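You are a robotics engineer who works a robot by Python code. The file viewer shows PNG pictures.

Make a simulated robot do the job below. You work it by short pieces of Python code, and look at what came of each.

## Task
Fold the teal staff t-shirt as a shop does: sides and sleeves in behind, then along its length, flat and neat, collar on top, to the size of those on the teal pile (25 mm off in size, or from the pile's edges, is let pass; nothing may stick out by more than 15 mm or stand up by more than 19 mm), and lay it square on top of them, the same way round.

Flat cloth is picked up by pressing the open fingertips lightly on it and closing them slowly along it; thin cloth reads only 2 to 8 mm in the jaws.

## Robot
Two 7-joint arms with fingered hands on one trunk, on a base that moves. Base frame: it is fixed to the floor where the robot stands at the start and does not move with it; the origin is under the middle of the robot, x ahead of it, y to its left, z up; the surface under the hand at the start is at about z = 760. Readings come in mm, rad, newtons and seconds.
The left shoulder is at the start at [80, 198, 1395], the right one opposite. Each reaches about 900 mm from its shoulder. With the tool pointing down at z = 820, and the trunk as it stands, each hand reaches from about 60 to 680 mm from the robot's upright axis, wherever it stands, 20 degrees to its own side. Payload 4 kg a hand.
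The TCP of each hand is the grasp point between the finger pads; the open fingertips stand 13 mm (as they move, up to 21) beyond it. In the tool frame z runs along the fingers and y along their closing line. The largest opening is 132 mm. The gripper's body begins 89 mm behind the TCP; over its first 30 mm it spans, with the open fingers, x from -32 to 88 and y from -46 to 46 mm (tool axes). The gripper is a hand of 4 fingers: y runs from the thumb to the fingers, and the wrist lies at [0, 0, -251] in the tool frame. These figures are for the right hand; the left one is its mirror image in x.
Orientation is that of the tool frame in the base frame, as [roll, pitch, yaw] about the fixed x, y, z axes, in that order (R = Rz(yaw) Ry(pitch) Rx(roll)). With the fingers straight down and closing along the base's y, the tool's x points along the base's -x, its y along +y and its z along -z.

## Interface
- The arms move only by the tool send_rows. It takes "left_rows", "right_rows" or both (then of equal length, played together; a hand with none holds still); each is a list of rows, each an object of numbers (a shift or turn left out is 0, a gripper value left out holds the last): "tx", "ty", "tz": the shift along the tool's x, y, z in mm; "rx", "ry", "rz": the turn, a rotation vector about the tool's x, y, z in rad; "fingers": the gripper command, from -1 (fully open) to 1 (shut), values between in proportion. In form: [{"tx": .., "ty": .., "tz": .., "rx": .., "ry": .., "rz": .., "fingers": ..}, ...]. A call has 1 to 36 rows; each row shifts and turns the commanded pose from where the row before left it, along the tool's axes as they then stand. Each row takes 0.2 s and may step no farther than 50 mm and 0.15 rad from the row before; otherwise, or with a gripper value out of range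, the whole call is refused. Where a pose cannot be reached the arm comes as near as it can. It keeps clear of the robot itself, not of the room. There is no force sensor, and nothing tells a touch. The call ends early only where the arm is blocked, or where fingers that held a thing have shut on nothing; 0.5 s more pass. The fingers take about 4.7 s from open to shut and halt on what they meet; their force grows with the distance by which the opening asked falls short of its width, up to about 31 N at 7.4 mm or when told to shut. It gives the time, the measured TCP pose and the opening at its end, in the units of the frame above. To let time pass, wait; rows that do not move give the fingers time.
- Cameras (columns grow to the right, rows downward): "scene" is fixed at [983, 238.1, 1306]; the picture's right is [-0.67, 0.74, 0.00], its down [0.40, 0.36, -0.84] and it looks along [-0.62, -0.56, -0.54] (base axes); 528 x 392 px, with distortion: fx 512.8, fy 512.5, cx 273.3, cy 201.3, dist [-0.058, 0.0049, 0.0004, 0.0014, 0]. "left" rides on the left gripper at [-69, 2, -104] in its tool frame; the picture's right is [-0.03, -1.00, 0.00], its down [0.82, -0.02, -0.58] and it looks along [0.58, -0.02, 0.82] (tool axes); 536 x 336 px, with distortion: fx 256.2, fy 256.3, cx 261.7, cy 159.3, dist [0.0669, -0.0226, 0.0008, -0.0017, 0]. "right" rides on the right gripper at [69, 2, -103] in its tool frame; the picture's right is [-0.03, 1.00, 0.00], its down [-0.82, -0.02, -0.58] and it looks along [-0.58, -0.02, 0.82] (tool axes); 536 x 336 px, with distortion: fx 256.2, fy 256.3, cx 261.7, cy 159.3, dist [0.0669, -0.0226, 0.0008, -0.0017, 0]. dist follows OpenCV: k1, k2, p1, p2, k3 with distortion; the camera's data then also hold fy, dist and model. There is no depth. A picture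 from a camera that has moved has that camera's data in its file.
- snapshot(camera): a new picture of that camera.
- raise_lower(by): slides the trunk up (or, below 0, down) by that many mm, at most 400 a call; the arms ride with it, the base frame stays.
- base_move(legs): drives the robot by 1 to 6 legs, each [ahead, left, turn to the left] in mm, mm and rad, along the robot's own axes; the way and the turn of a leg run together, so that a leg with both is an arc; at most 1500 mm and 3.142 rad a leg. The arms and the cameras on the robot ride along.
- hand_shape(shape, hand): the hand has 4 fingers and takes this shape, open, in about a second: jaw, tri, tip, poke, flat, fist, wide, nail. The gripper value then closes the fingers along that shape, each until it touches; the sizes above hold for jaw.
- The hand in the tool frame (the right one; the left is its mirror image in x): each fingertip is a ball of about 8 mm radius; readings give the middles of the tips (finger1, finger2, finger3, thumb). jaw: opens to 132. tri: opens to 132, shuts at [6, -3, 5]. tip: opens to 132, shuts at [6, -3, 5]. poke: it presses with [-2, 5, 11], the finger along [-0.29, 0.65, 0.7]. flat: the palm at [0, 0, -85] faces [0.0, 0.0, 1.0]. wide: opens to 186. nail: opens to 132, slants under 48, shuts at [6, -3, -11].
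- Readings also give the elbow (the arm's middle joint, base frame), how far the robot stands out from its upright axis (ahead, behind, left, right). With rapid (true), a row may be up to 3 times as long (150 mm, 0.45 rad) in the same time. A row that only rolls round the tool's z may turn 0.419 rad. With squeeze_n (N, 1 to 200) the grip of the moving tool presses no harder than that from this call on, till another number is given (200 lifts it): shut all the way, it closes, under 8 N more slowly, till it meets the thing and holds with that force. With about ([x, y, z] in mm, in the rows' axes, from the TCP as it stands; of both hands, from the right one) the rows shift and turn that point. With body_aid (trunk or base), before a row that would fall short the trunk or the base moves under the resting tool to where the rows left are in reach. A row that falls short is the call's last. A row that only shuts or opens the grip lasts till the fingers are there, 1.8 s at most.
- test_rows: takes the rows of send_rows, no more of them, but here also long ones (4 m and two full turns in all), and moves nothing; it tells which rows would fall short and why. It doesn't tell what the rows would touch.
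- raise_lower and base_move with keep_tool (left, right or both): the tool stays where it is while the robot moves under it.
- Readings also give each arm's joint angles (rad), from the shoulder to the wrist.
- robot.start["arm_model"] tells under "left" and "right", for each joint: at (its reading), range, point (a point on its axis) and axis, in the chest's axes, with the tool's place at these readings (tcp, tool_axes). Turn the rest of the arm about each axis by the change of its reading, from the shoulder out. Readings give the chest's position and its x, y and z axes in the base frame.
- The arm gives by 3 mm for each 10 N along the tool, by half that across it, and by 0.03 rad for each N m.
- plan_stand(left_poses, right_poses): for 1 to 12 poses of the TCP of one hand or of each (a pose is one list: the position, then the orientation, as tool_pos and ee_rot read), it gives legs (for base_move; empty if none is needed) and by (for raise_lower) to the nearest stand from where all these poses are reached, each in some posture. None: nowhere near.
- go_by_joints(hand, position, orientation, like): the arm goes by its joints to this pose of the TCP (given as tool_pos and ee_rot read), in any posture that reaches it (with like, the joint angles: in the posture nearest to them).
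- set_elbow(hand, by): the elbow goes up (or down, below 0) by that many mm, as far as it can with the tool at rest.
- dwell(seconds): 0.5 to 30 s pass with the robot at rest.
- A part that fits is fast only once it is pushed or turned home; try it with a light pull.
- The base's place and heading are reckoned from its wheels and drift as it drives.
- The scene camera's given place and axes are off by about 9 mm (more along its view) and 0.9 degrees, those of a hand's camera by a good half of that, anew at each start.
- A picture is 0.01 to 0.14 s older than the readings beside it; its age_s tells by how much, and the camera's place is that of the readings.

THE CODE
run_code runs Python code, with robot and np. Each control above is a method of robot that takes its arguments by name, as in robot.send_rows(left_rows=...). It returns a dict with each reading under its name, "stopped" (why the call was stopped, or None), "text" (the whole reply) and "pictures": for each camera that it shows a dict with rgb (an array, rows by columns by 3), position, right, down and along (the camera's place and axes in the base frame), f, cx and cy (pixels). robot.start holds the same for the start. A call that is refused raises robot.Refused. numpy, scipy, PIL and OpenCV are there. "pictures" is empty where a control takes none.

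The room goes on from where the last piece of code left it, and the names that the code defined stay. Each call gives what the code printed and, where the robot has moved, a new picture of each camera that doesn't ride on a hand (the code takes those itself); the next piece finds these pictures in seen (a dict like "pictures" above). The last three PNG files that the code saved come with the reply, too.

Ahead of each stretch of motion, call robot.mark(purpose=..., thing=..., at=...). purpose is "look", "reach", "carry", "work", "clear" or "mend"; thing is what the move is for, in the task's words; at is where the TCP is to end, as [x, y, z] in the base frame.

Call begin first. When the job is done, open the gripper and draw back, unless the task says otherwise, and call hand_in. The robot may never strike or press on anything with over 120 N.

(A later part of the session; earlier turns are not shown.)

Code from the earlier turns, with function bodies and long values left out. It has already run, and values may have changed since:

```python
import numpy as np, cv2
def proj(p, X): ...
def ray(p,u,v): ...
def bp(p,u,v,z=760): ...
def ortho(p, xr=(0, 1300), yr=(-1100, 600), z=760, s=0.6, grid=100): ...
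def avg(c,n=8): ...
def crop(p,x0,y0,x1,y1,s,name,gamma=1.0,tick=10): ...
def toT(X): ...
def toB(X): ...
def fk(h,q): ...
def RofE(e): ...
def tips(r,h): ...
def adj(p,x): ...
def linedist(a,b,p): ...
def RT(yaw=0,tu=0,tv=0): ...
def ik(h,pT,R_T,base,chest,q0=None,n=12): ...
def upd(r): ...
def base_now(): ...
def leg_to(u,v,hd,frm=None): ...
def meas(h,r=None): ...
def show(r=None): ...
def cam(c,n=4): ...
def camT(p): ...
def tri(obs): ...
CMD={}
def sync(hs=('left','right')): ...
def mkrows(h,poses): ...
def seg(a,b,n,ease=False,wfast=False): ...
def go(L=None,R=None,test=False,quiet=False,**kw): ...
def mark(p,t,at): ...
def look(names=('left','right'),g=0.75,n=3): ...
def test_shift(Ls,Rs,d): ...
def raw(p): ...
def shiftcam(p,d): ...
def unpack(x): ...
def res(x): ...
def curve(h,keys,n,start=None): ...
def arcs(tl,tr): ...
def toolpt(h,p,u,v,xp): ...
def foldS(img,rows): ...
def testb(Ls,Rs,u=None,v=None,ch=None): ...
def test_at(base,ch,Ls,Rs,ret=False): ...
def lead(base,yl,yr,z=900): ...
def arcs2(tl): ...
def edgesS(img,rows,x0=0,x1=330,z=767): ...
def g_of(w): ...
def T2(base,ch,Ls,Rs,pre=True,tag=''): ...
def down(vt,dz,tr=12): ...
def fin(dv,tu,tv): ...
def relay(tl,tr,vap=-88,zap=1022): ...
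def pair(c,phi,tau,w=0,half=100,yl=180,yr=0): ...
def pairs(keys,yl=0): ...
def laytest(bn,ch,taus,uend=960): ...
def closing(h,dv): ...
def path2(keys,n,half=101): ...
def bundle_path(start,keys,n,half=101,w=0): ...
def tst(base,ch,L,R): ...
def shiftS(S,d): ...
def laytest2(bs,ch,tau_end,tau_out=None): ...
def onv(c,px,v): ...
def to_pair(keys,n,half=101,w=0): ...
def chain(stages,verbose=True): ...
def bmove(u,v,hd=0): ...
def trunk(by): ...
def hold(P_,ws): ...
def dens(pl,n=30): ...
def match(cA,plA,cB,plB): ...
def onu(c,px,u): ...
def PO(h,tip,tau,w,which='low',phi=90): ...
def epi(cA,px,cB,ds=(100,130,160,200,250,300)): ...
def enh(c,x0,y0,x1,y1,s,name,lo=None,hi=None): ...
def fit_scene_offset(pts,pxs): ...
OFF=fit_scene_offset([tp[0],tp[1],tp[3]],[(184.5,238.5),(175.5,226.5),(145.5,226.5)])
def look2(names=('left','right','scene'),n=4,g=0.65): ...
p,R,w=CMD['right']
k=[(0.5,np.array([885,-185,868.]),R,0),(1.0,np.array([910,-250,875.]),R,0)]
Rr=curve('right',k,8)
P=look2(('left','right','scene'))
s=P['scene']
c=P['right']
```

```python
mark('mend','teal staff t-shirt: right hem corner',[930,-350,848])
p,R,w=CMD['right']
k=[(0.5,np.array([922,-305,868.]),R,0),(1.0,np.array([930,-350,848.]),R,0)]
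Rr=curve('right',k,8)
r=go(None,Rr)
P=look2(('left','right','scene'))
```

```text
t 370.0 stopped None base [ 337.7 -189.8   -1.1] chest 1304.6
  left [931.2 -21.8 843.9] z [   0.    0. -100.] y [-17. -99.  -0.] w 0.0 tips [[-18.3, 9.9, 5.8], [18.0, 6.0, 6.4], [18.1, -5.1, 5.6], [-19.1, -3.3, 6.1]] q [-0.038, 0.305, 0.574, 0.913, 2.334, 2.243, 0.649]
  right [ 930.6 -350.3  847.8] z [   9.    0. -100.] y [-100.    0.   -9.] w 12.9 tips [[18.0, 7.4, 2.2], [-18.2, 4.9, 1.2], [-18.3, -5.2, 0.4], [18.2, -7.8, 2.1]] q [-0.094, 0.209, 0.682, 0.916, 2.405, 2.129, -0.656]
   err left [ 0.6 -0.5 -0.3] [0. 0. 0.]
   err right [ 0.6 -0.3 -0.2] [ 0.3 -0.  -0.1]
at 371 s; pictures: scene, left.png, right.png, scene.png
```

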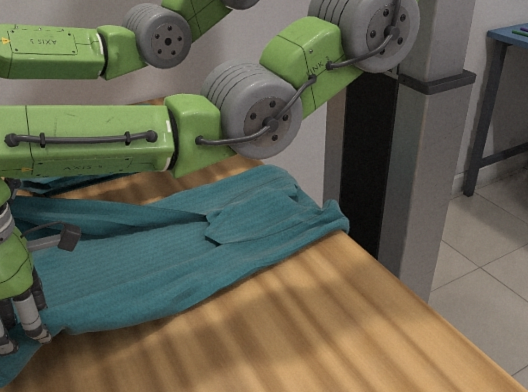

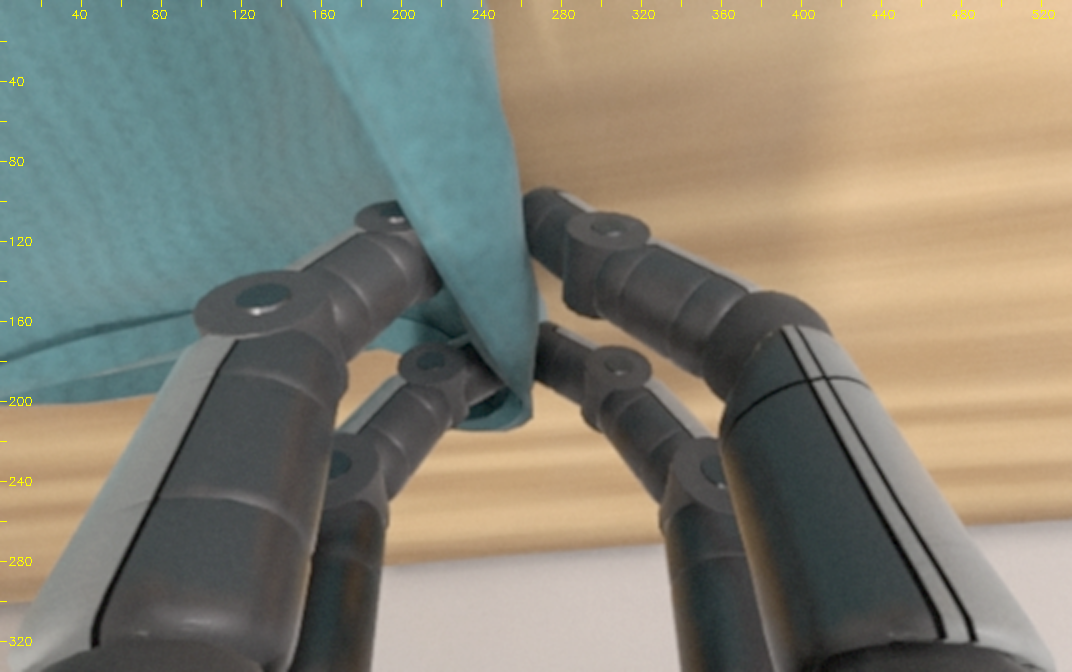

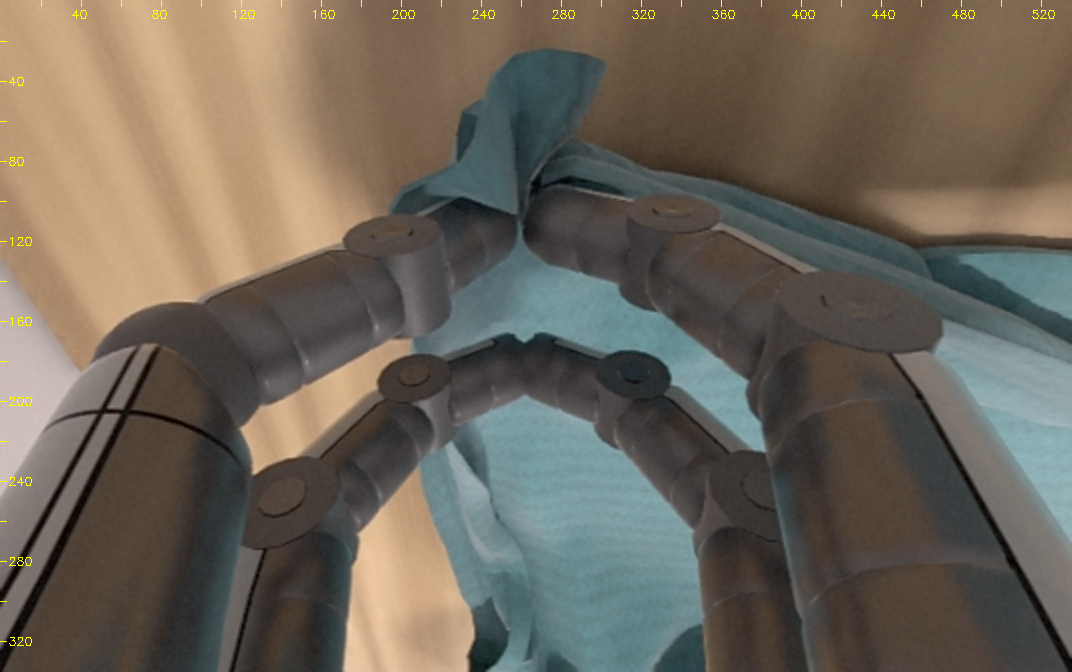

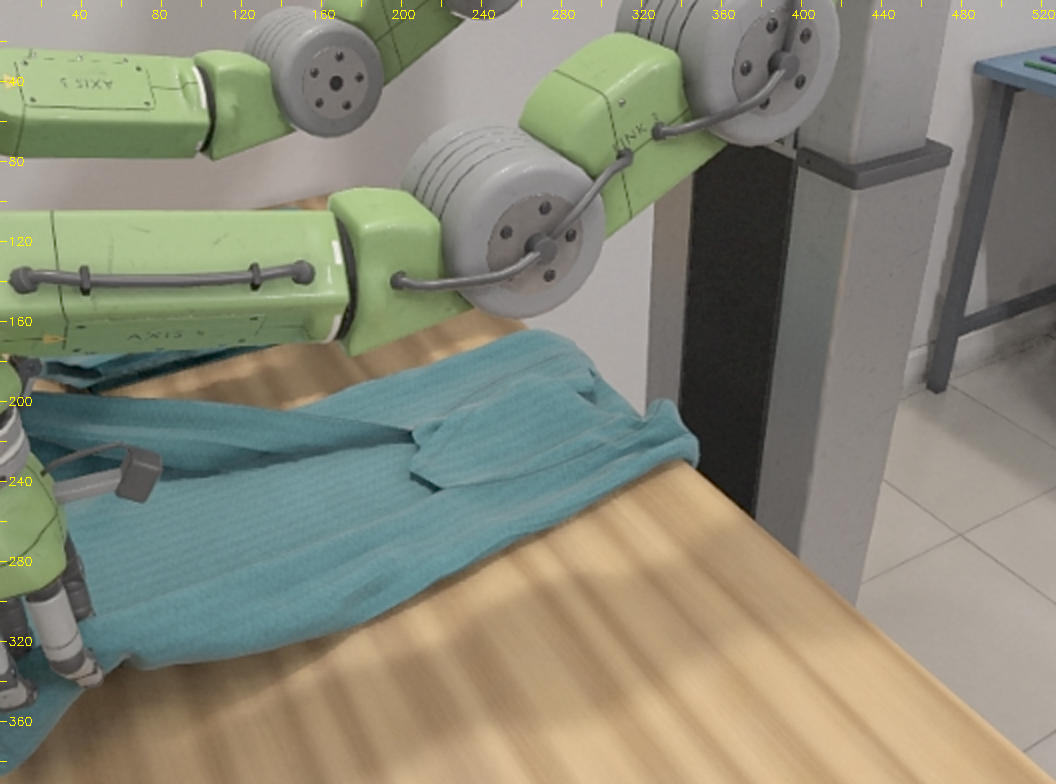

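```python
c=P['right']; l=P['left']
enh(c,170,140,380,336,5,'a.png')
enh(l,0,100,280,240,4,'b.png')
for px in [(205,220),(212,250),(225,285),(235,310),(237,335),(225,215),(243,250),(255,275),(262,320),(230,170)]:
    print('R',px,[np.round(bp(c,*px,z=z)) for z in (763,775)])
for px in [(0,200),(40,199),(85,192),(0,178),(50,162),(95,155),(30,187),(85,176),(180,174)]:
    print('L',px,[np.round(bp(l,*px,z=z)) for z in (763,775)])
for px in [(470,122),(535,122),(460,125)]:
    print('Rf',px,[np.round(bp(c,*px,z=z)) for z in (763,775)])
```

```text
R (205, 220) [array([1004., -198.,  763.]), array([ 999., -212.,  775.])]
R (212, 250) [array([1004., -145.,  763.]), array([ 998., -162.,  775.])]
R (225, 285) [array([996., -68., 763.]), array([991., -91., 775.])]
R (235, 310) [array([988.,   1., 763.]), array([983., -27., 775.])]
R (237, 335) [array([991.,  88., 763.]), array([987.,  55., 775.])]
R (225, 215) [array([ 981., -207.,  763.]), array([ 977., -221.,  775.])]
R (243, 250) [array([ 966., -148.,  763.]), array([ 963., -166.,  775.])]
R (255, 275) [array([953., -97., 763.]), array([ 951., -118.,  775.])]
R (262, 320) [array([947.,  26., 763.]), array([945.,  -3., 775.])]
R (230, 170) [array([ 970., -269.,  763.]), array([ 967., -278.,  775.])]
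L (0, 200) [array([1001., -282.,  763.]), array([ 992., -264.,  775.])]
L (40, 199) [array([1006., -246.,  763.]), array([ 996., -231.,  775.])]
L (85, 192) [array([1004., -202.,  763.]), array([ 995., -189.,  775.])]
L (0, 178) [array([ 977., -263.,  763.]), array([ 970., -247.,  775.])]
L (50, 162) [array([ 967., -212.,  763.]), array([ 961., -199.,  775.])]
L (95, 155) [array([ 966., -172.,  763.]), array([ 960., -161.,  775.])]
L (30, 187) [array([ 990., -245.,  763.]), array([ 982., -230.,  775.])]
L (85, 176) [array([ 986., -192.,  763.]), array([ 978., -180.,  775.])]
L (180, 174) [array([ 997., -109.,  763.]), array([ 988., -103.,  775.])]
Rf (470, 122) [array([ 788., -321.,  763.]), array([ 797., -327.,  775.])]
Rf (535, 122) [array([ 747., -322.,  763.]), array([ 759., -328.,  775.])]
Rf (460, 125) [array([ 794., -319.,  763.]), array([ 802., -325.,  775.])]
at 371 s; pictures: a.png, b.png
```

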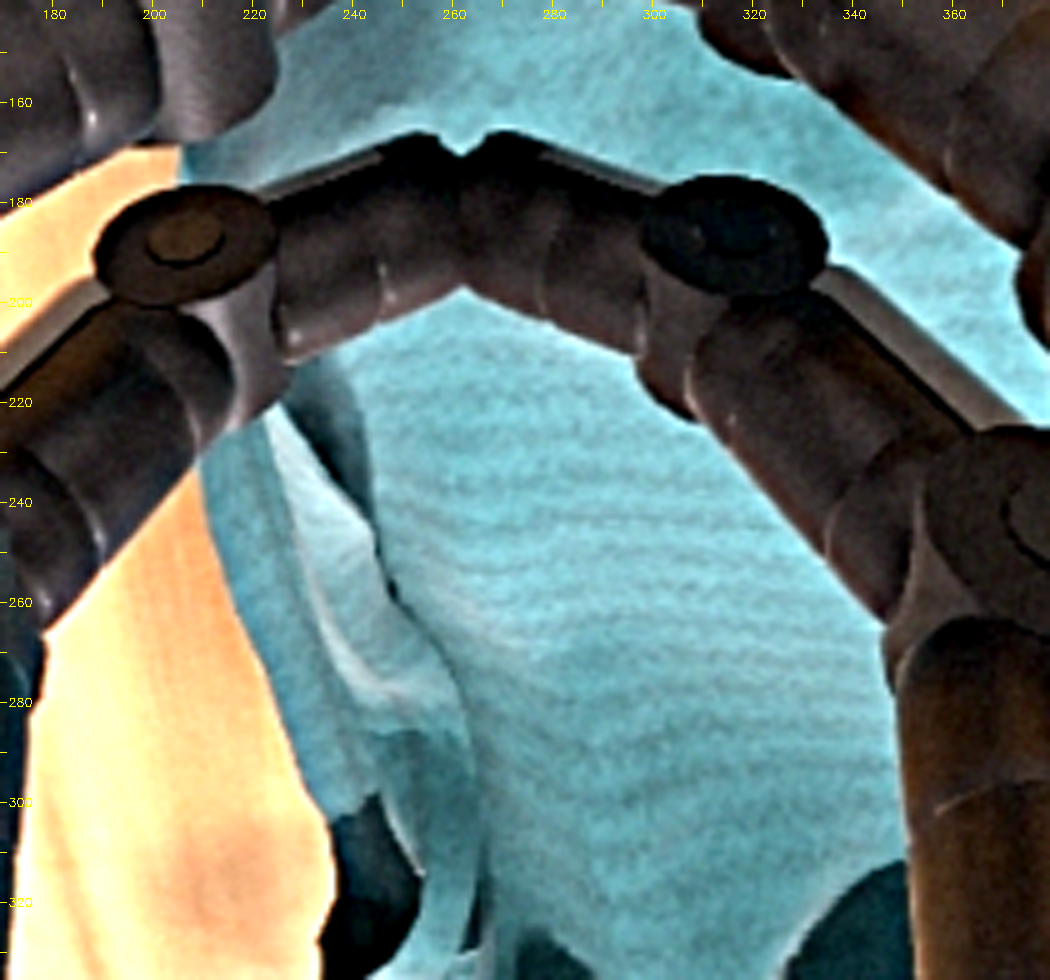

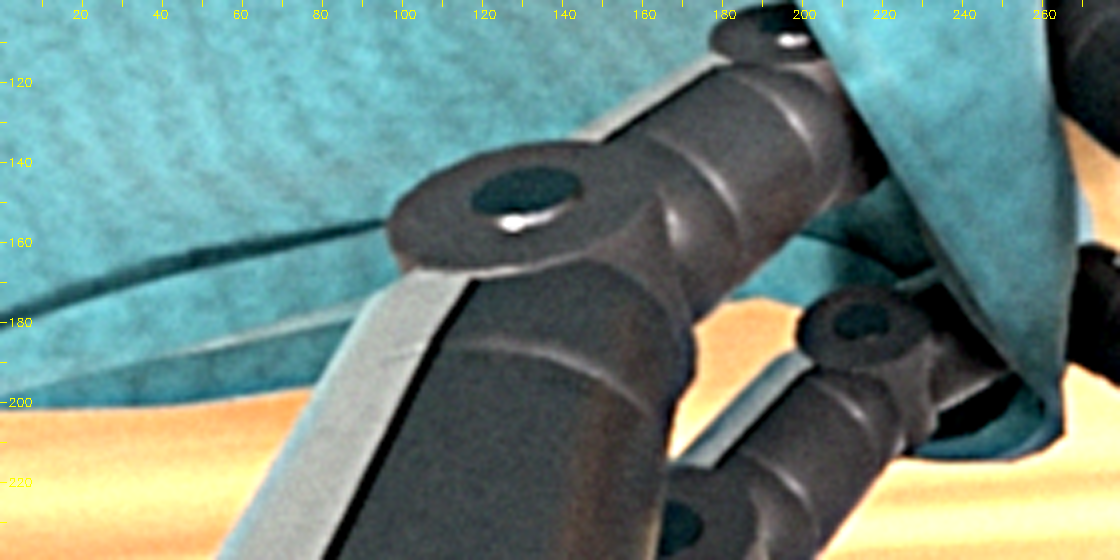

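```python
mark('work','teal staff t-shirt: right side flap',[976,-195,790])
p,R,w=CMD['right']
R2=PO('right',[0,0,0],-8,0,'low')[1]
k=[(0.3,np.array([945,-312,858.]),R,0),(0.65,np.array([963,-252,838.]),R2,0),(1.0,np.array([973,-208,803.]),R2,0)]
Rr=curve('right',k,12)
t=go(None,Rr,test=True,quiet=True); print(t['text'][:100])
if 'every row' in t['text']:
    r=go(None,Rr)
    P=look2(('left','right','scene'))
```

```text
every row is in reach
right fingertips at the last pose, as now bent (base frame): [[855.0, -503.0, 800.0], [869.0, -469.0, 801.0], [878.0, -472.0, 803.0], [870.0, -507.0, 802.0]]
every row is in reach
right fingertips at the last pose, as now bent (base frame): [[855.0, -503.0, 
t 373.5 stopped None base [ 337.7 -189.8   -1.1] chest 1304.6
  left [931.4 -21.3 843.7] z [   0.    0. -100.] y [-17. -99.  -0.] w 0.0 tips [[-18.3, 9.9, 5.8], [18.0, 6.0, 6.4], [18.1, -5.1, 5.6], [-19.1, -3.3, 6.1]] q [-0.038, 0.304, 0.576, 0.913, 2.334, 2.243, 0.649]
  right [ 973.7 -207.3  802.6] z [ 14.  -0. -99.] y [-99.   0. -14.] w 12.9 tips [[18.0, 7.4, 2.2], [-18.2, 4.9, 1.2], [-18.3, -5.2, 0.4], [18.2, -7.8, 2.1]] q [-0.351, 0.597, 0.3, 0.675, 2.564, 1.733, -0.192]
   err left [ 0.7  0.  -0.5] [0. 0. 0.]
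   err right [ 0.7  0.7 -0.4] [ 0.   0.2 -0.1]
at 376 s; pictures: scene, left.png, right.png, scene.png
```

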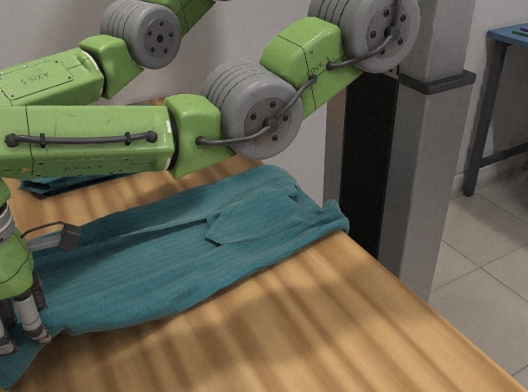

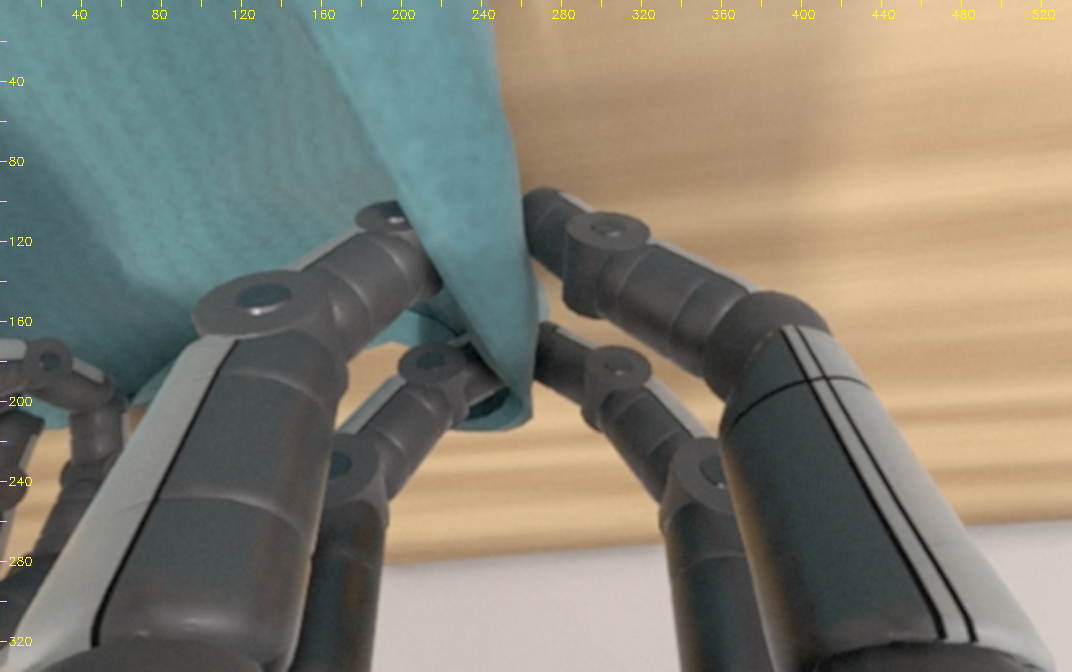

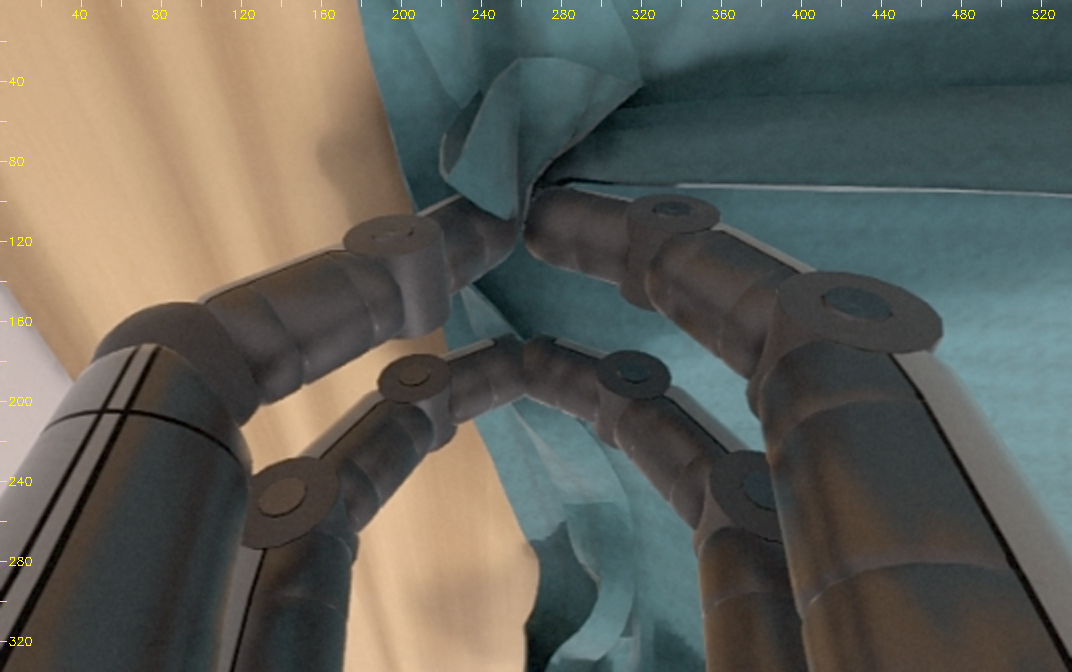

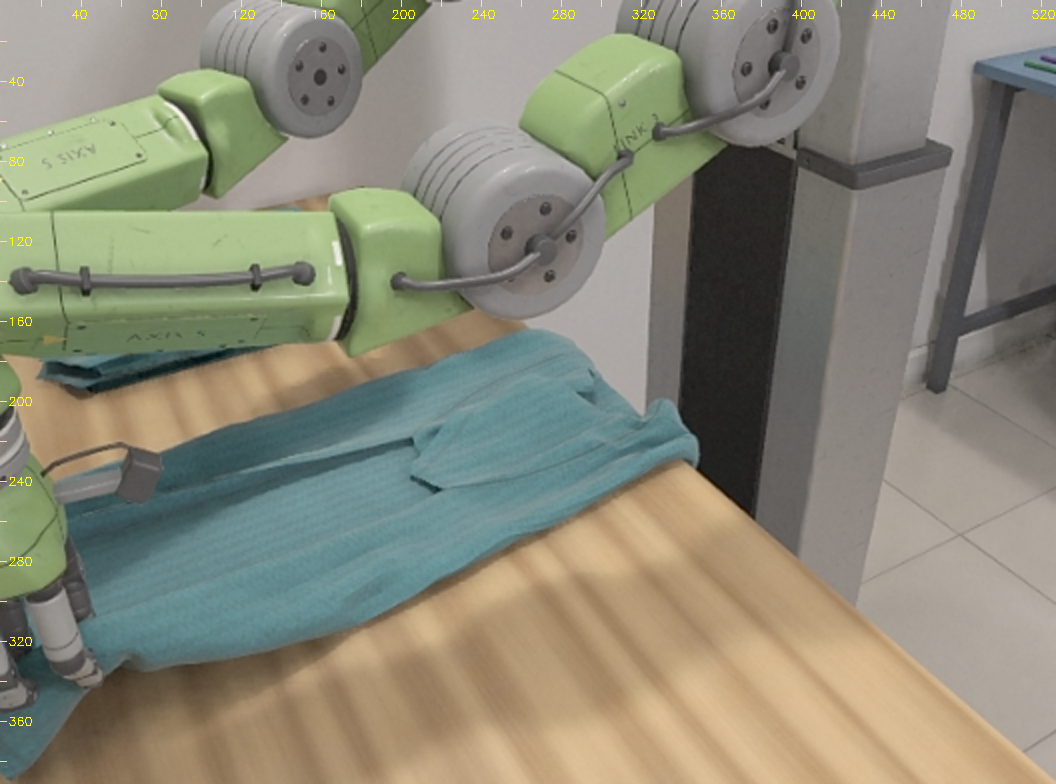

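```python
def edges(s,xs,y0=150,y1=391):
    im=s['rgb'].astype(float)
    m=(im[...,1]-im[...,0]>12)&(im[...,2]-im[...,0]>12)
    return m
s=P['scene']
m=edges(s,None)
import cv2
n,lab=cv2.connectedComponents(m.astype(np.uint8))
L=lab[260,180]
for x in range(30,350,20):
    ys=np.where(lab[:,x]==L)[0]
    if len(ys)==0: continue
    a,b=ys.min()-0.5,ys.max()+0.5
    print(x,a,b,'right',np.round(bp(s,x,a,z=768)[:2]),np.round(bp(s,x,a,z=776)[:2]),'left',np.round(bp(s,x,b,z=762)[:2]),np.round(bp(s,x,b,z=768)[:2]))
c=P['right']
for px in [(180,0),(192,60),(204,100),(240,215),(262,270),(350,93),(535,97),(535,42),(330,55)]:
    print('R',px,[np.round(bp(c,*px,z=z)) for z in (763,775,790)])
enh(s,0,150,260,340,4,'a.png')
```

```text
50 247.5 331.5 right [ 871. -286.] [ 871. -274.] left [905. -96.] [904. -90.]
70 251.5 327.5 right [ 843. -258.] [ 844. -246.] left [878. -90.] [878. -84.]
90 222.5 329.5 right [ 794. -325.] [ 795. -313.] left [854. -72.] [855. -66.]
110 215.5 327.5 right [ 757. -329.] [ 758. -317.] left [829. -62.] [829. -56.]
130 209.5 324.5 right [ 719. -330.] [ 721. -317.] left [802. -54.] [803. -48.]
150 204.5 318.5 right [ 681. -327.] [ 684. -315.] left [774. -51.] [775. -45.]
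170 196.5 313.5 right [ 638. -334.] [ 642. -322.] left [746. -46.] [747. -40.]
190 189.5 306.5 right [ 595. -339.] [ 600. -326.] left [715. -45.] [717. -39.]
210 184.5 294.5 right [ 554. -336.] [ 559. -323.] left [679. -53.] [682. -47.]
230 176.5 284.5 right [ 506. -344.] [ 511. -332.] left [644. -58.] [646. -52.]
250 169.5 273.5 right [ 457. -349.] [ 463. -336.] left [606. -65.] [609. -59.]
270 164.5 264.5 right [ 410. -346.] [ 417. -334.] left [568. -68.] [571. -62.]
290 175.5 253.5 right [ 398. -285.] [ 405. -274.] left [525. -76.] [529. -70.]
310 197.5 241.5 right [ 408. -195.] [ 415. -185.] left [479. -87.] [484. -80.]
330 199.5 230.5 right [ 380. -170.] [ 387. -160.] left [432. -95.] [437. -89.]
R (180, 0) [array([1016., -262.,  763.]), array([1011., -262.,  775.]), array([1005., -263.,  790.])]
R (192, 60) [array([1016., -235.,  763.]), array([1011., -238.,  775.]), array([1005., -242.,  790.])]
R (204, 100) [array([1013., -213.,  763.]), array([1008., -218.,  775.]), array([1002., -224.,  790.])]
R (240, 215) [array([ 999., -116.,  763.]), array([ 996., -130.,  775.]), array([ 991., -147.,  790.])]
R (262, 270) [array([983., -43., 763.]), array([981., -63., 775.]), array([978., -88., 790.])]
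R (350, 93) [array([ 932., -219.,  763.]), array([ 934., -224.,  775.]), array([ 937., -229.,  790.])]
R (535, 97) [array([ 848., -219.,  763.]), array([ 857., -223.,  775.]), array([ 870., -229.,  790.])]
R (535, 42) [array([ 860., -243.,  763.]), array([ 869., -245.,  775.]), array([ 880., -248.,  790.])]
R (330, 55) [array([ 944., -238.,  763.]), array([ 946., -241.,  775.]), array([ 947., -245.,  790.])]
at 376 s; pictures: a.png
```

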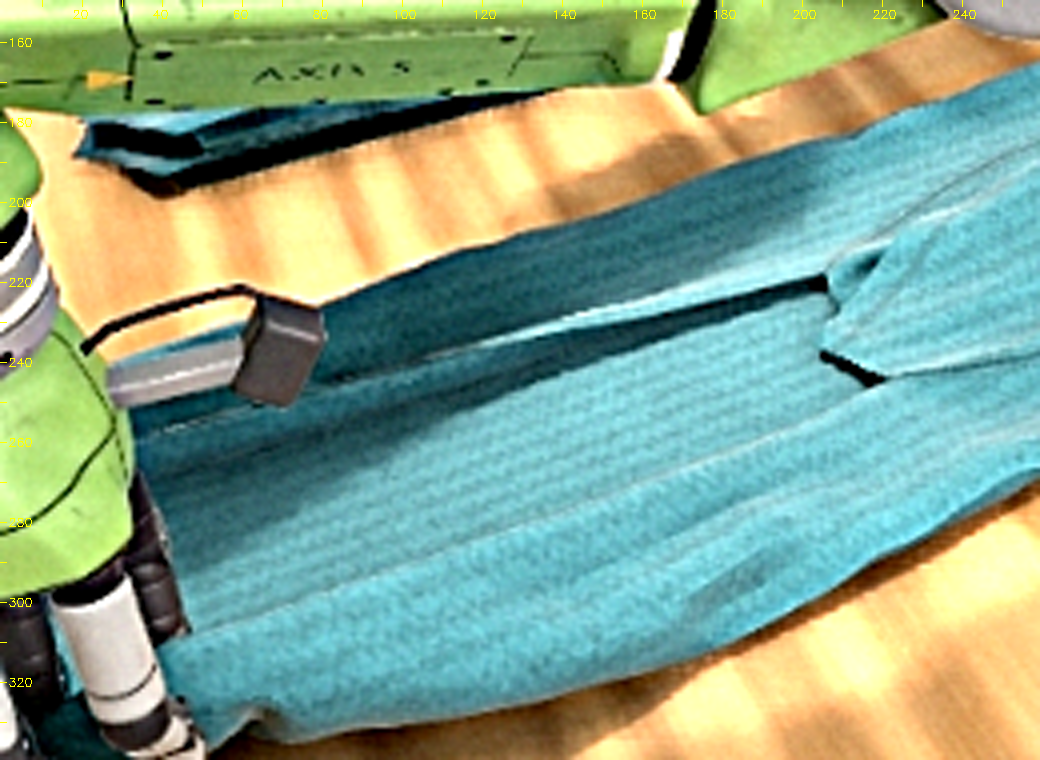

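```python
p,R,w=CMD['right']
R2=PO('right',[0,0,0],-10,0,'low')[1]
k=[(0.6,np.array([976,-180,792.]),R2,0),(1.0,np.array([977,-172,783.]),R2,0)]
Rr=curve('right',k,5)
Rr+=seg(Rr[-1],(np.array([979,-171,785.]),R2,36),7)
t=go(None,Rr,test=True,quiet=True); print(t['text'][:100])
if 'every row' in t['text']:
    r=go(None,Rr)
    P=look2(('left','right','scene'))
```

```text
every row is in reach
right fingertips at the last pose, as now bent (base frame): [[871.0, -469.0, 781.0], [885.0, -436.0, 783.0], [894.0, -439.0, 785.0], [886.0, -474.0, 784.0]]
every row is in reach
right fingertips at the last pose, as now bent (base frame): [[871.0, -469.0, 
t 382.8 stopped None base [ 337.7 -189.8   -1.1] chest 1304.6
  left [931.3 -21.4 843.7] z [   0.    0. -100.] y [-17. -99.  -0.] w 0.0 tips [[-18.3, 9.9, 5.8], [18.0, 6.0, 6.4], [18.1, -5.1, 5.6], [-19.1, -3.3, 6.1]] q [-0.038, 0.304, 0.576, 0.913, 2.334, 2.243, 0.649]
  right [ 979.1 -170.9  784.8] z [ 18.   0. -98.] y [-98.  -0. -18.] w 34.3 tips [[16.9, 25.2, 5.9], [-17.7, 26.1, 4.6], [-18.1, -25.8, 5.5], [17.9, -26.0, 5.6]] q [-0.415, 0.703, 0.18, 0.597, 2.609, 1.564, -0.052]
   err left [ 0.7 -0.1 -0.5] [0. 0. 0.]
   err right [ 0.1  0.1 -0.2] [ 0.  -0.1  0.1]
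at 383 s; pictures: scene, left.png, right.png, scene.png
```

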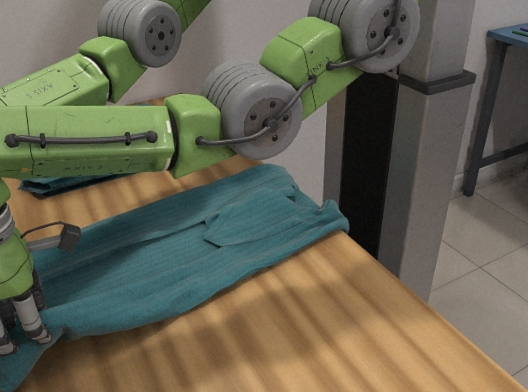

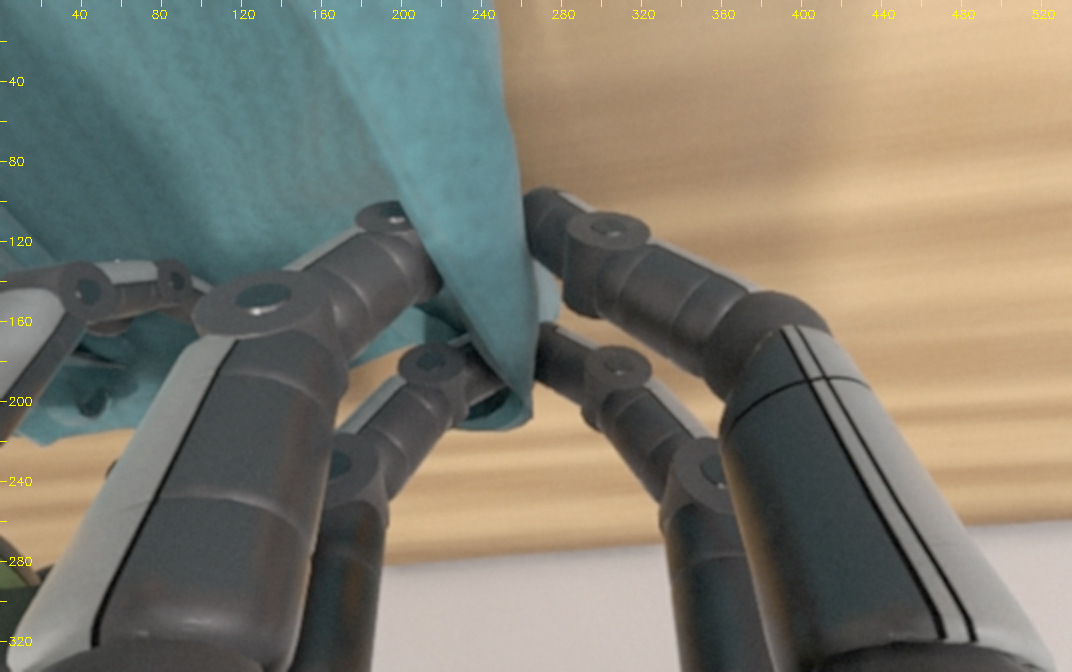

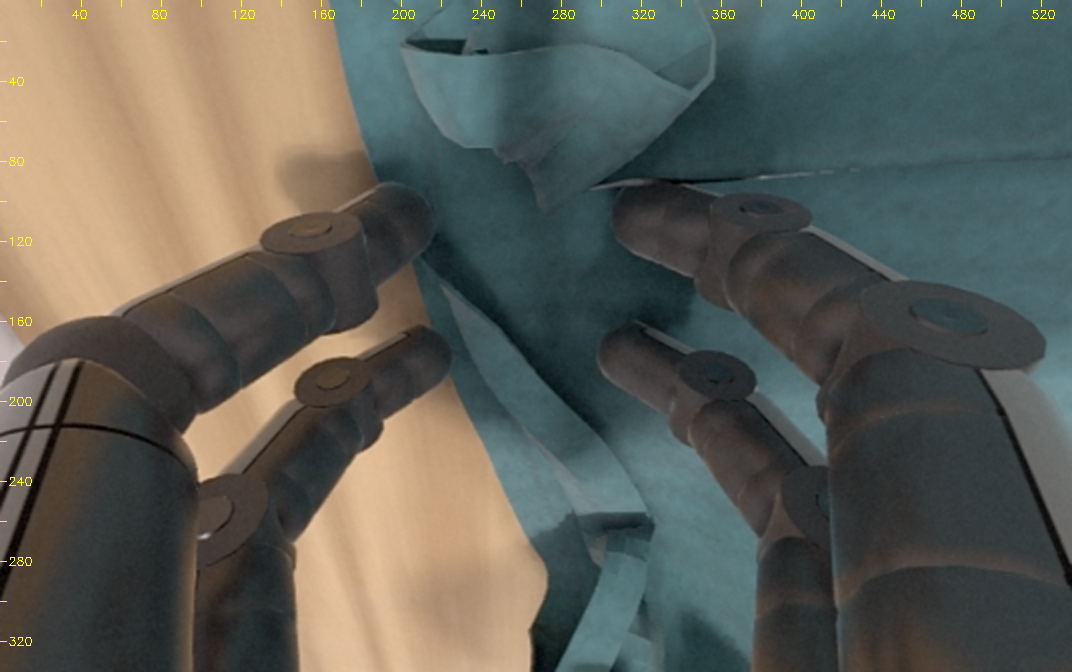

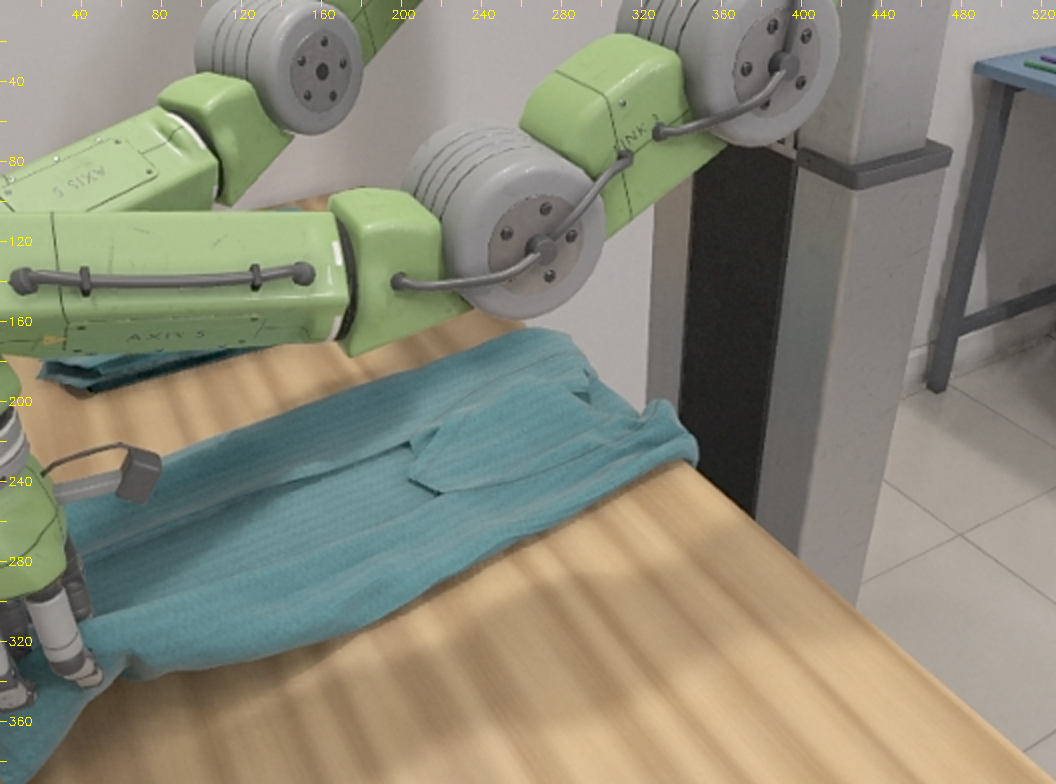

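```python
mark('clear','teal staff t-shirt: right side flap',[960,-320,880])
p,R,w=CMD['right']
R2=PO('right',[0,0,0],-8,0,'low')[1]
k=[(0.35,np.array([977,-176,835.]),R,40),(1.0,np.array([955,-320,885.]),R2,60)]
Rr=curve('right',k,9)
t=go(None,Rr,test=True,quiet=True); print(t['text'][:100])
if 'every row' in t['text']:
    r=go(None,Rr)
    P=look2(('left','right','scene'))
```

```text
every row is in reach
right fingertips at the last pose, as now bent (base frame): [[787.0, -599.0, 875.0], [798.0, -565.0, 876.0], [847.0, -580.0, 883.0], [837.0, -615.0, 882.0]]
every row is in reach
right fingertips at the last pose, as now bent (base frame): [[787.0, -599.0, 
t 385.5 stopped None base [ 337.7 -189.8   -1.1] chest 1304.6
  left [931.5 -21.6 843.7] z [   0.    0. -100.] y [-17. -99.  -0.] w 0.0 tips [[-18.3, 9.9, 5.8], [18.0, 6.0, 6.4], [18.1, -5.1, 5.6], [-19.1, -3.3, 6.1]] q [-0.038, 0.305, 0.574, 0.911, 2.334, 2.243, 0.649]
  right [ 955.3 -320.2  884.4] z [ 14.   0. -99.] y [-99.  -0. -14.] w 59.2 tips [[18.1, 38.2, 6.3], [-18.4, 37.5, 4.5], [-18.0, -38.4, 5.0], [19.2, -38.2, 6.4]] q [-0.152, 0.286, 0.684, 0.902, 2.375, 2.154, -0.621]
   err left [ 0.8 -0.3 -0.5] [0. 0. 0.]
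   err right [ 0.3 -0.2 -0.6] [0.1 0.1 0.2]
at 386 s; pictures: scene, left.png, right.png, scene.png
```

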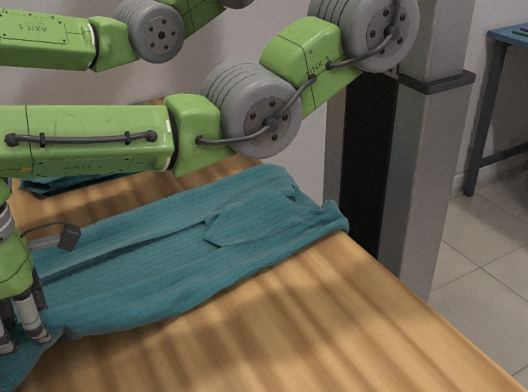

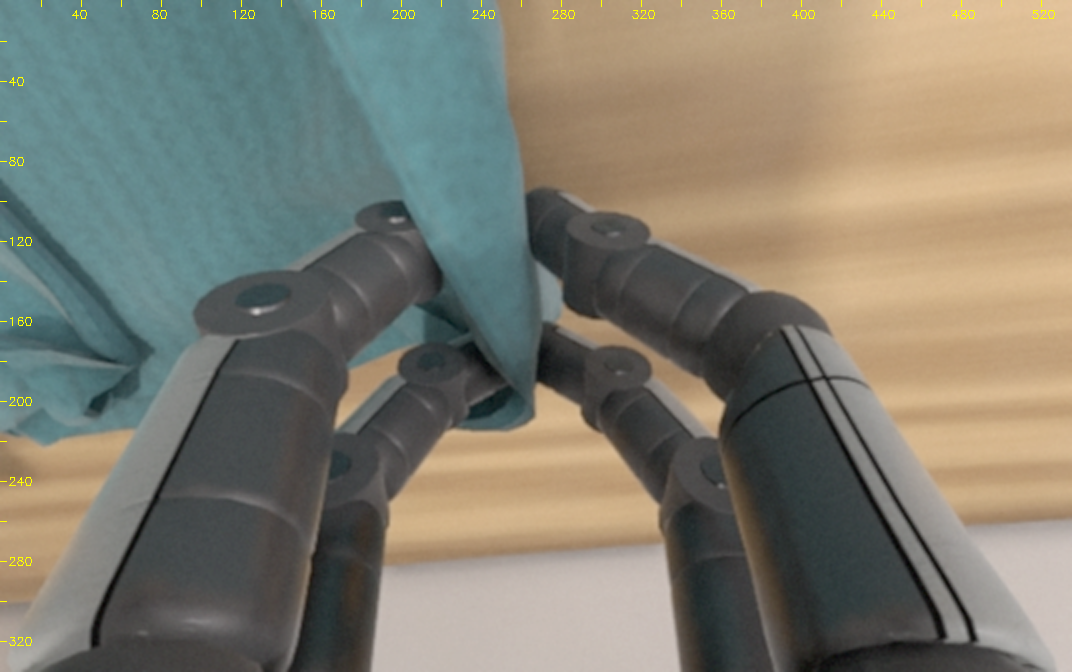

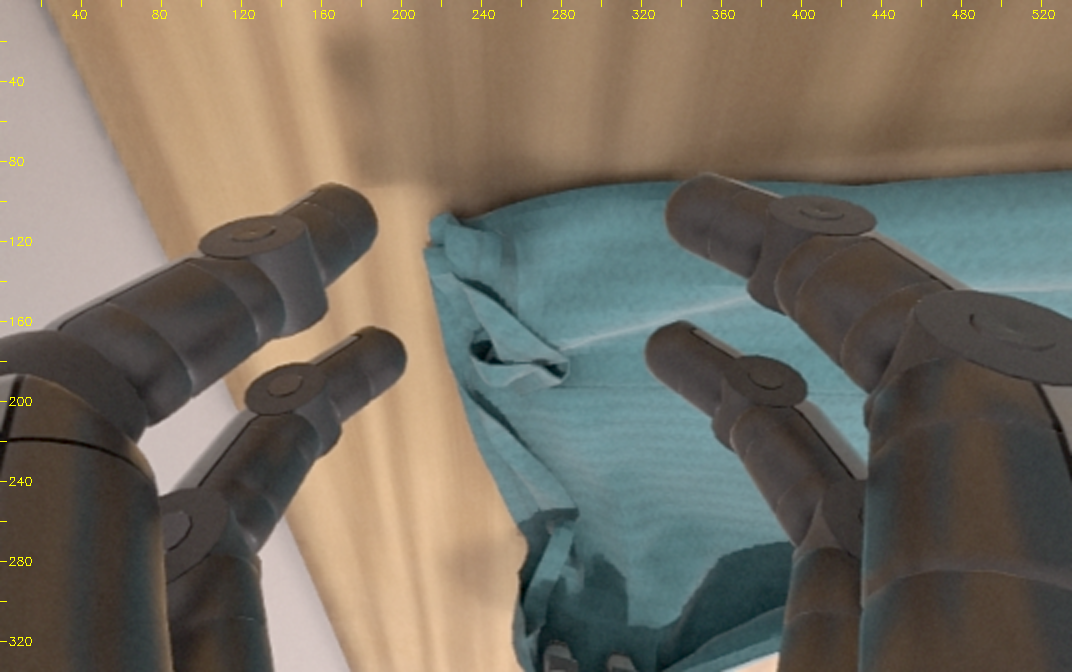

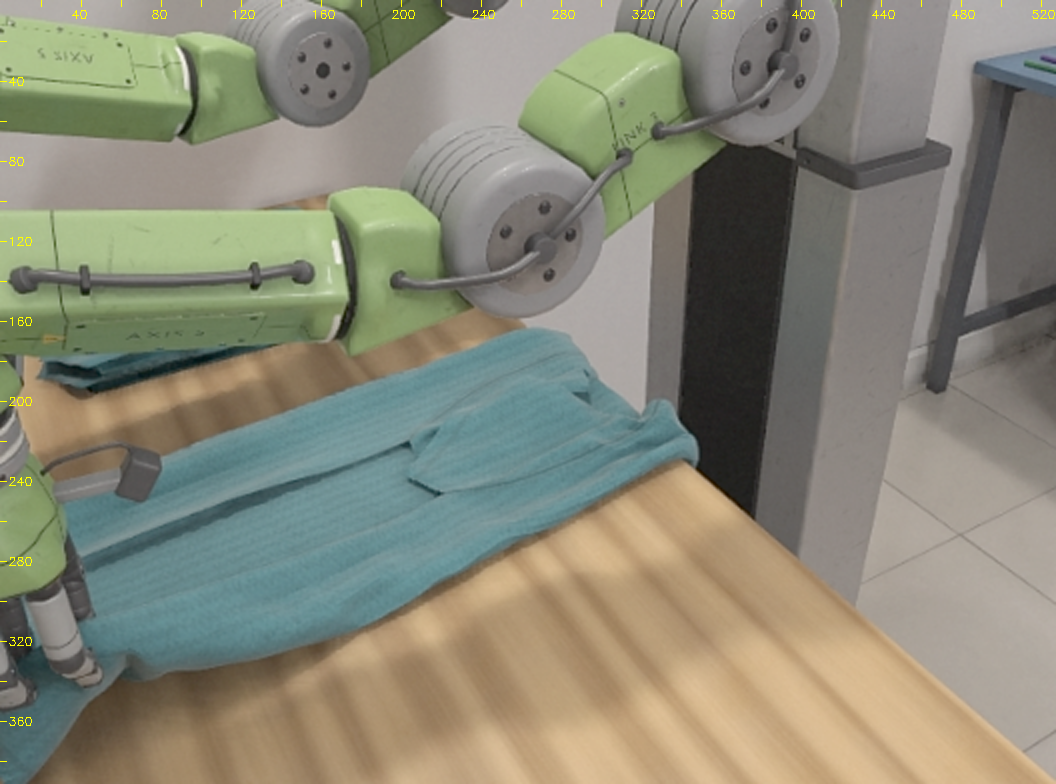

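```python
c=P['right']; s=P['scene']
enh(c,190,70,400,336,4,'a.png')
for px in [(215,110),(240,104),(270,95),(300,91),(380,90),(430,91),(480,88),(535,85)]:
    print('fold',px,[np.round(bp(c,*px,z=z)) for z in (764,770)])
for px in [(275,193),(330,193),(425,195),(290,172),(370,150),(520,143),(212,125),(225,180),(240,225),(258,262),(283,185),(236,180)]:
    print('R',px,[np.round(bp(c,*px,z=z)) for z in (764,775)])
m=edges(s,None)
n,lab=cv2.connectedComponents(m.astype(np.uint8))
L=lab[260,180]
for x in range(50,350,20):
    ys=np.where(lab[:,x]==L)[0]
    if len(ys)==0: continue
    a,b=ys.min()-0.5,ys.max()+0.5
    print(x,a,b,'right',np.round(bp(s,x,a,z=770)[:2]),'left',np.round(bp(s,x,b,z=764)[:2]))
print(OFF)
```

```text
fold (215, 110) [array([1018., -280.,  764.]), array([1016., -283.,  770.])]
fold (240, 104) [array([ 993., -287.,  764.]), array([ 992., -290.,  770.])]
fold (270, 95) [array([ 966., -297.,  764.]), array([ 965., -300.,  770.])]
fold (300, 91) [array([ 939., -302.,  764.]), array([ 939., -304.,  770.])]
fold (380, 90) [array([ 875., -304.,  764.]), array([ 877., -306.,  770.])]
fold (430, 91) [array([ 838., -304.,  764.]), array([ 840., -306.,  770.])]
fold (480, 88) [array([ 804., -307.,  764.]), array([ 808., -309.,  770.])]
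fold (535, 85) [array([ 769., -310.,  764.]), array([ 774., -312.,  770.])]
R (275, 193) [array([ 960., -179.,  764.]), array([ 959., -190.,  775.])]
R (330, 193) [array([ 899., -186.,  764.]), array([ 901., -196.,  775.])]
R (425, 195) [array([ 806., -195.,  764.]), array([ 813., -204.,  775.])]
R (290, 172) [array([ 944., -212.,  764.]), array([ 944., -220.,  775.])]
R (370, 150) [array([ 870., -245.,  764.]), array([ 873., -252.,  775.])]
R (520, 143) [array([ 755., -261.,  764.]), array([ 764., -267.,  775.])]
R (212, 125) [array([1023., -264.,  764.]), array([1019., -270.,  775.])]
R (225, 180) [array([1018., -193.,  764.]), array([1014., -203.,  775.])]
R (240, 225) [array([1006., -118.,  764.]), array([1002., -131.,  775.])]
R (258, 262) [array([984., -40., 764.]), array([982., -57., 775.])]
R (283, 185) [array([ 951., -192.,  764.]), array([ 951., -202.,  775.])]
R (236, 180) [array([1005., -195.,  764.]), array([1002., -204.,  775.])]
50 246.5 331.5 right [ 870. -286.] left [905. -94.]
70 250.5 328.5 right [ 843. -258.] left [879. -86.]
90 225.5 332.5 right [ 797. -313.] left [856. -65.]
110 217.5 330.5 right [ 759. -320.] left [830. -55.]
130 210.5 326.5 right [ 720. -323.] left [804. -48.]
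150 203.5 321.5 right [ 681. -327.] left [776. -43.]
170 195.5 315.5 right [ 638. -335.] left [747. -40.]
190 189.5 308.5 right [ 596. -335.] left [717. -39.]
210 183.5 296.5 right [ 553. -336.] left [682. -47.]
230 175.5 285.5 right [ 505. -345.] left [646. -54.]
250 167.5 273.5 right [ 455. -353.] left [607. -63.]
270 163.5 264.5 right [ 410. -347.] left [569. -66.]
290 175.5 253.5 right [ 400. -282.] left [527. -74.]
310 197.5 242.5 right [ 410. -192.] left [482. -82.]
330 199.5 230.5 right [ 381. -167.] left [433. -93.]
[-3.4 16. ]
at 386 s; pictures: a.png
```

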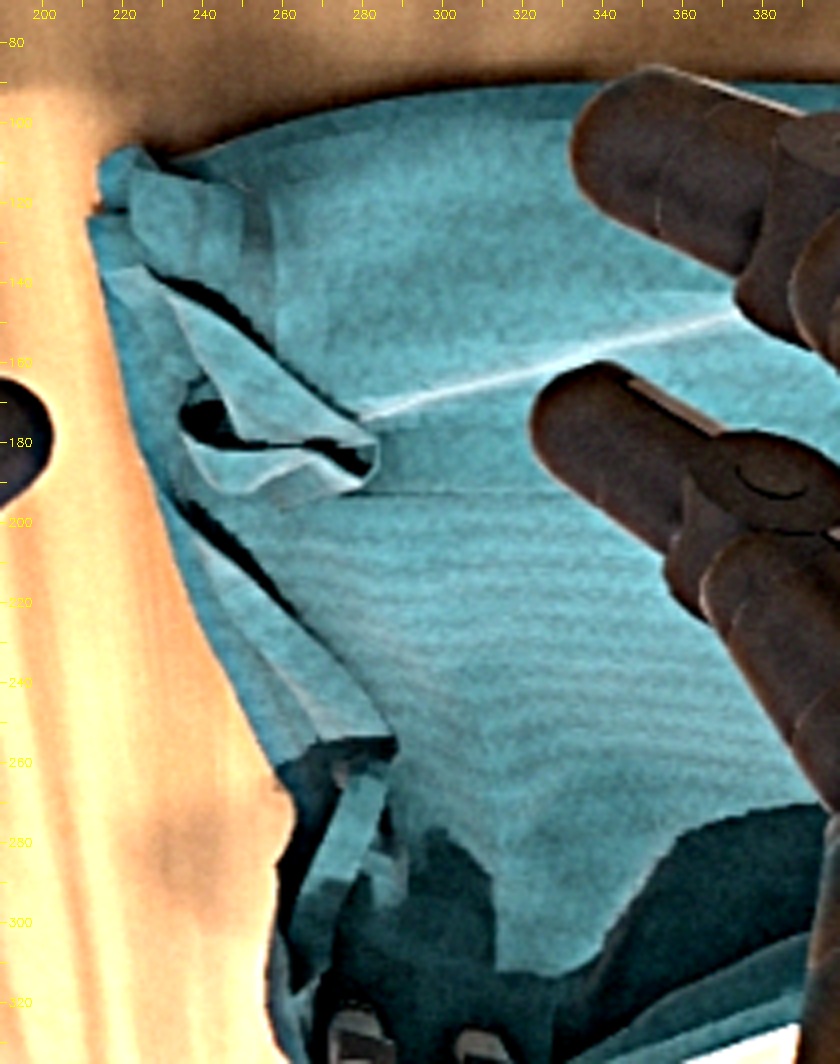

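```python
from scipy.spatial.transform import Rotation as Rot
mark('work','teal staff t-shirt: left side flap',[965,-115,786])
p,R,w=CMD['left']
Rz=lambda d: Rot.from_euler('z',d,degrees=True).as_matrix()
Rv=lambda d: Rot.from_euler('y',d,degrees=True).as_matrix()
R2=Rv(-7)@Rz(15)@R
print(np.round(R2,2))
k=[(0.35,np.array([948,-55,843.]),Rv(-3)@Rz(6)@R,0),(0.7,np.array([960,-92,818.]),R2,0),(1.0,np.array([965,-113,794.]),R2,0)]
Ll=curve('left',k,10)
t=go(Ll,None,test=True,quiet=True); print(t['text'][:100])
if 'every row' in t['text']:
    r=go(Ll,None)
    P=look2(('left','right','scene'))
```

```text
[[ 1.   0.1  0.1]
 [ 0.1 -1.   0. ]
 [ 0.1  0.  -1. ]]
every row is in reach
left fingertips at the last pose, as now bent (base frame): [[869.0, -401.0, 785.0], [905.0, -405.0, 789.0], [907.0, -394.0, 789.0], [871.0, -387.0, 785.0]]
every row is in reach
left fingertips at the last pose, as now bent (base frame): [[869.0, -401.0, 7
t 388.5 stopped None base [ 337.7 -189.8   -1.1] chest 1304.6
  left [ 965.8 -113.5  793.3] z [ 12.   0. -99.] y [   9. -100.    1.] w 0.0 tips [[-18.3, 9.9, 5.8], [18.0, 6.0, 6.4], [17.8, -5.2, 5.0], [-18.8, -3.5, 6.0]] q [-0.213, 0.471, 0.295, 0.876, 2.527, 1.841, 1.306]
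  right [ 955.  -320.6  884.6] z [ 14.   0. -99.] y [-99.  -0. -14.] w 59.2 tips [[18.1, 38.2, 6.3], [-18.4, 37.5, 4.5], [-18.0, -38.4, 5.0], [19.2, -38.2, 6.4]] q [-0.154, 0.286, 0.686, 0.901, 2.374, 2.155, -0.621]
   err left [ 0.8 -0.5 -0.7] [ 0.  -0.  -0.2]
   err right [ 0.  -0.6 -0.4] [-0.   0.2  0.1]
at 389 s; pictures: scene, left.png, right.png, scene.png
```

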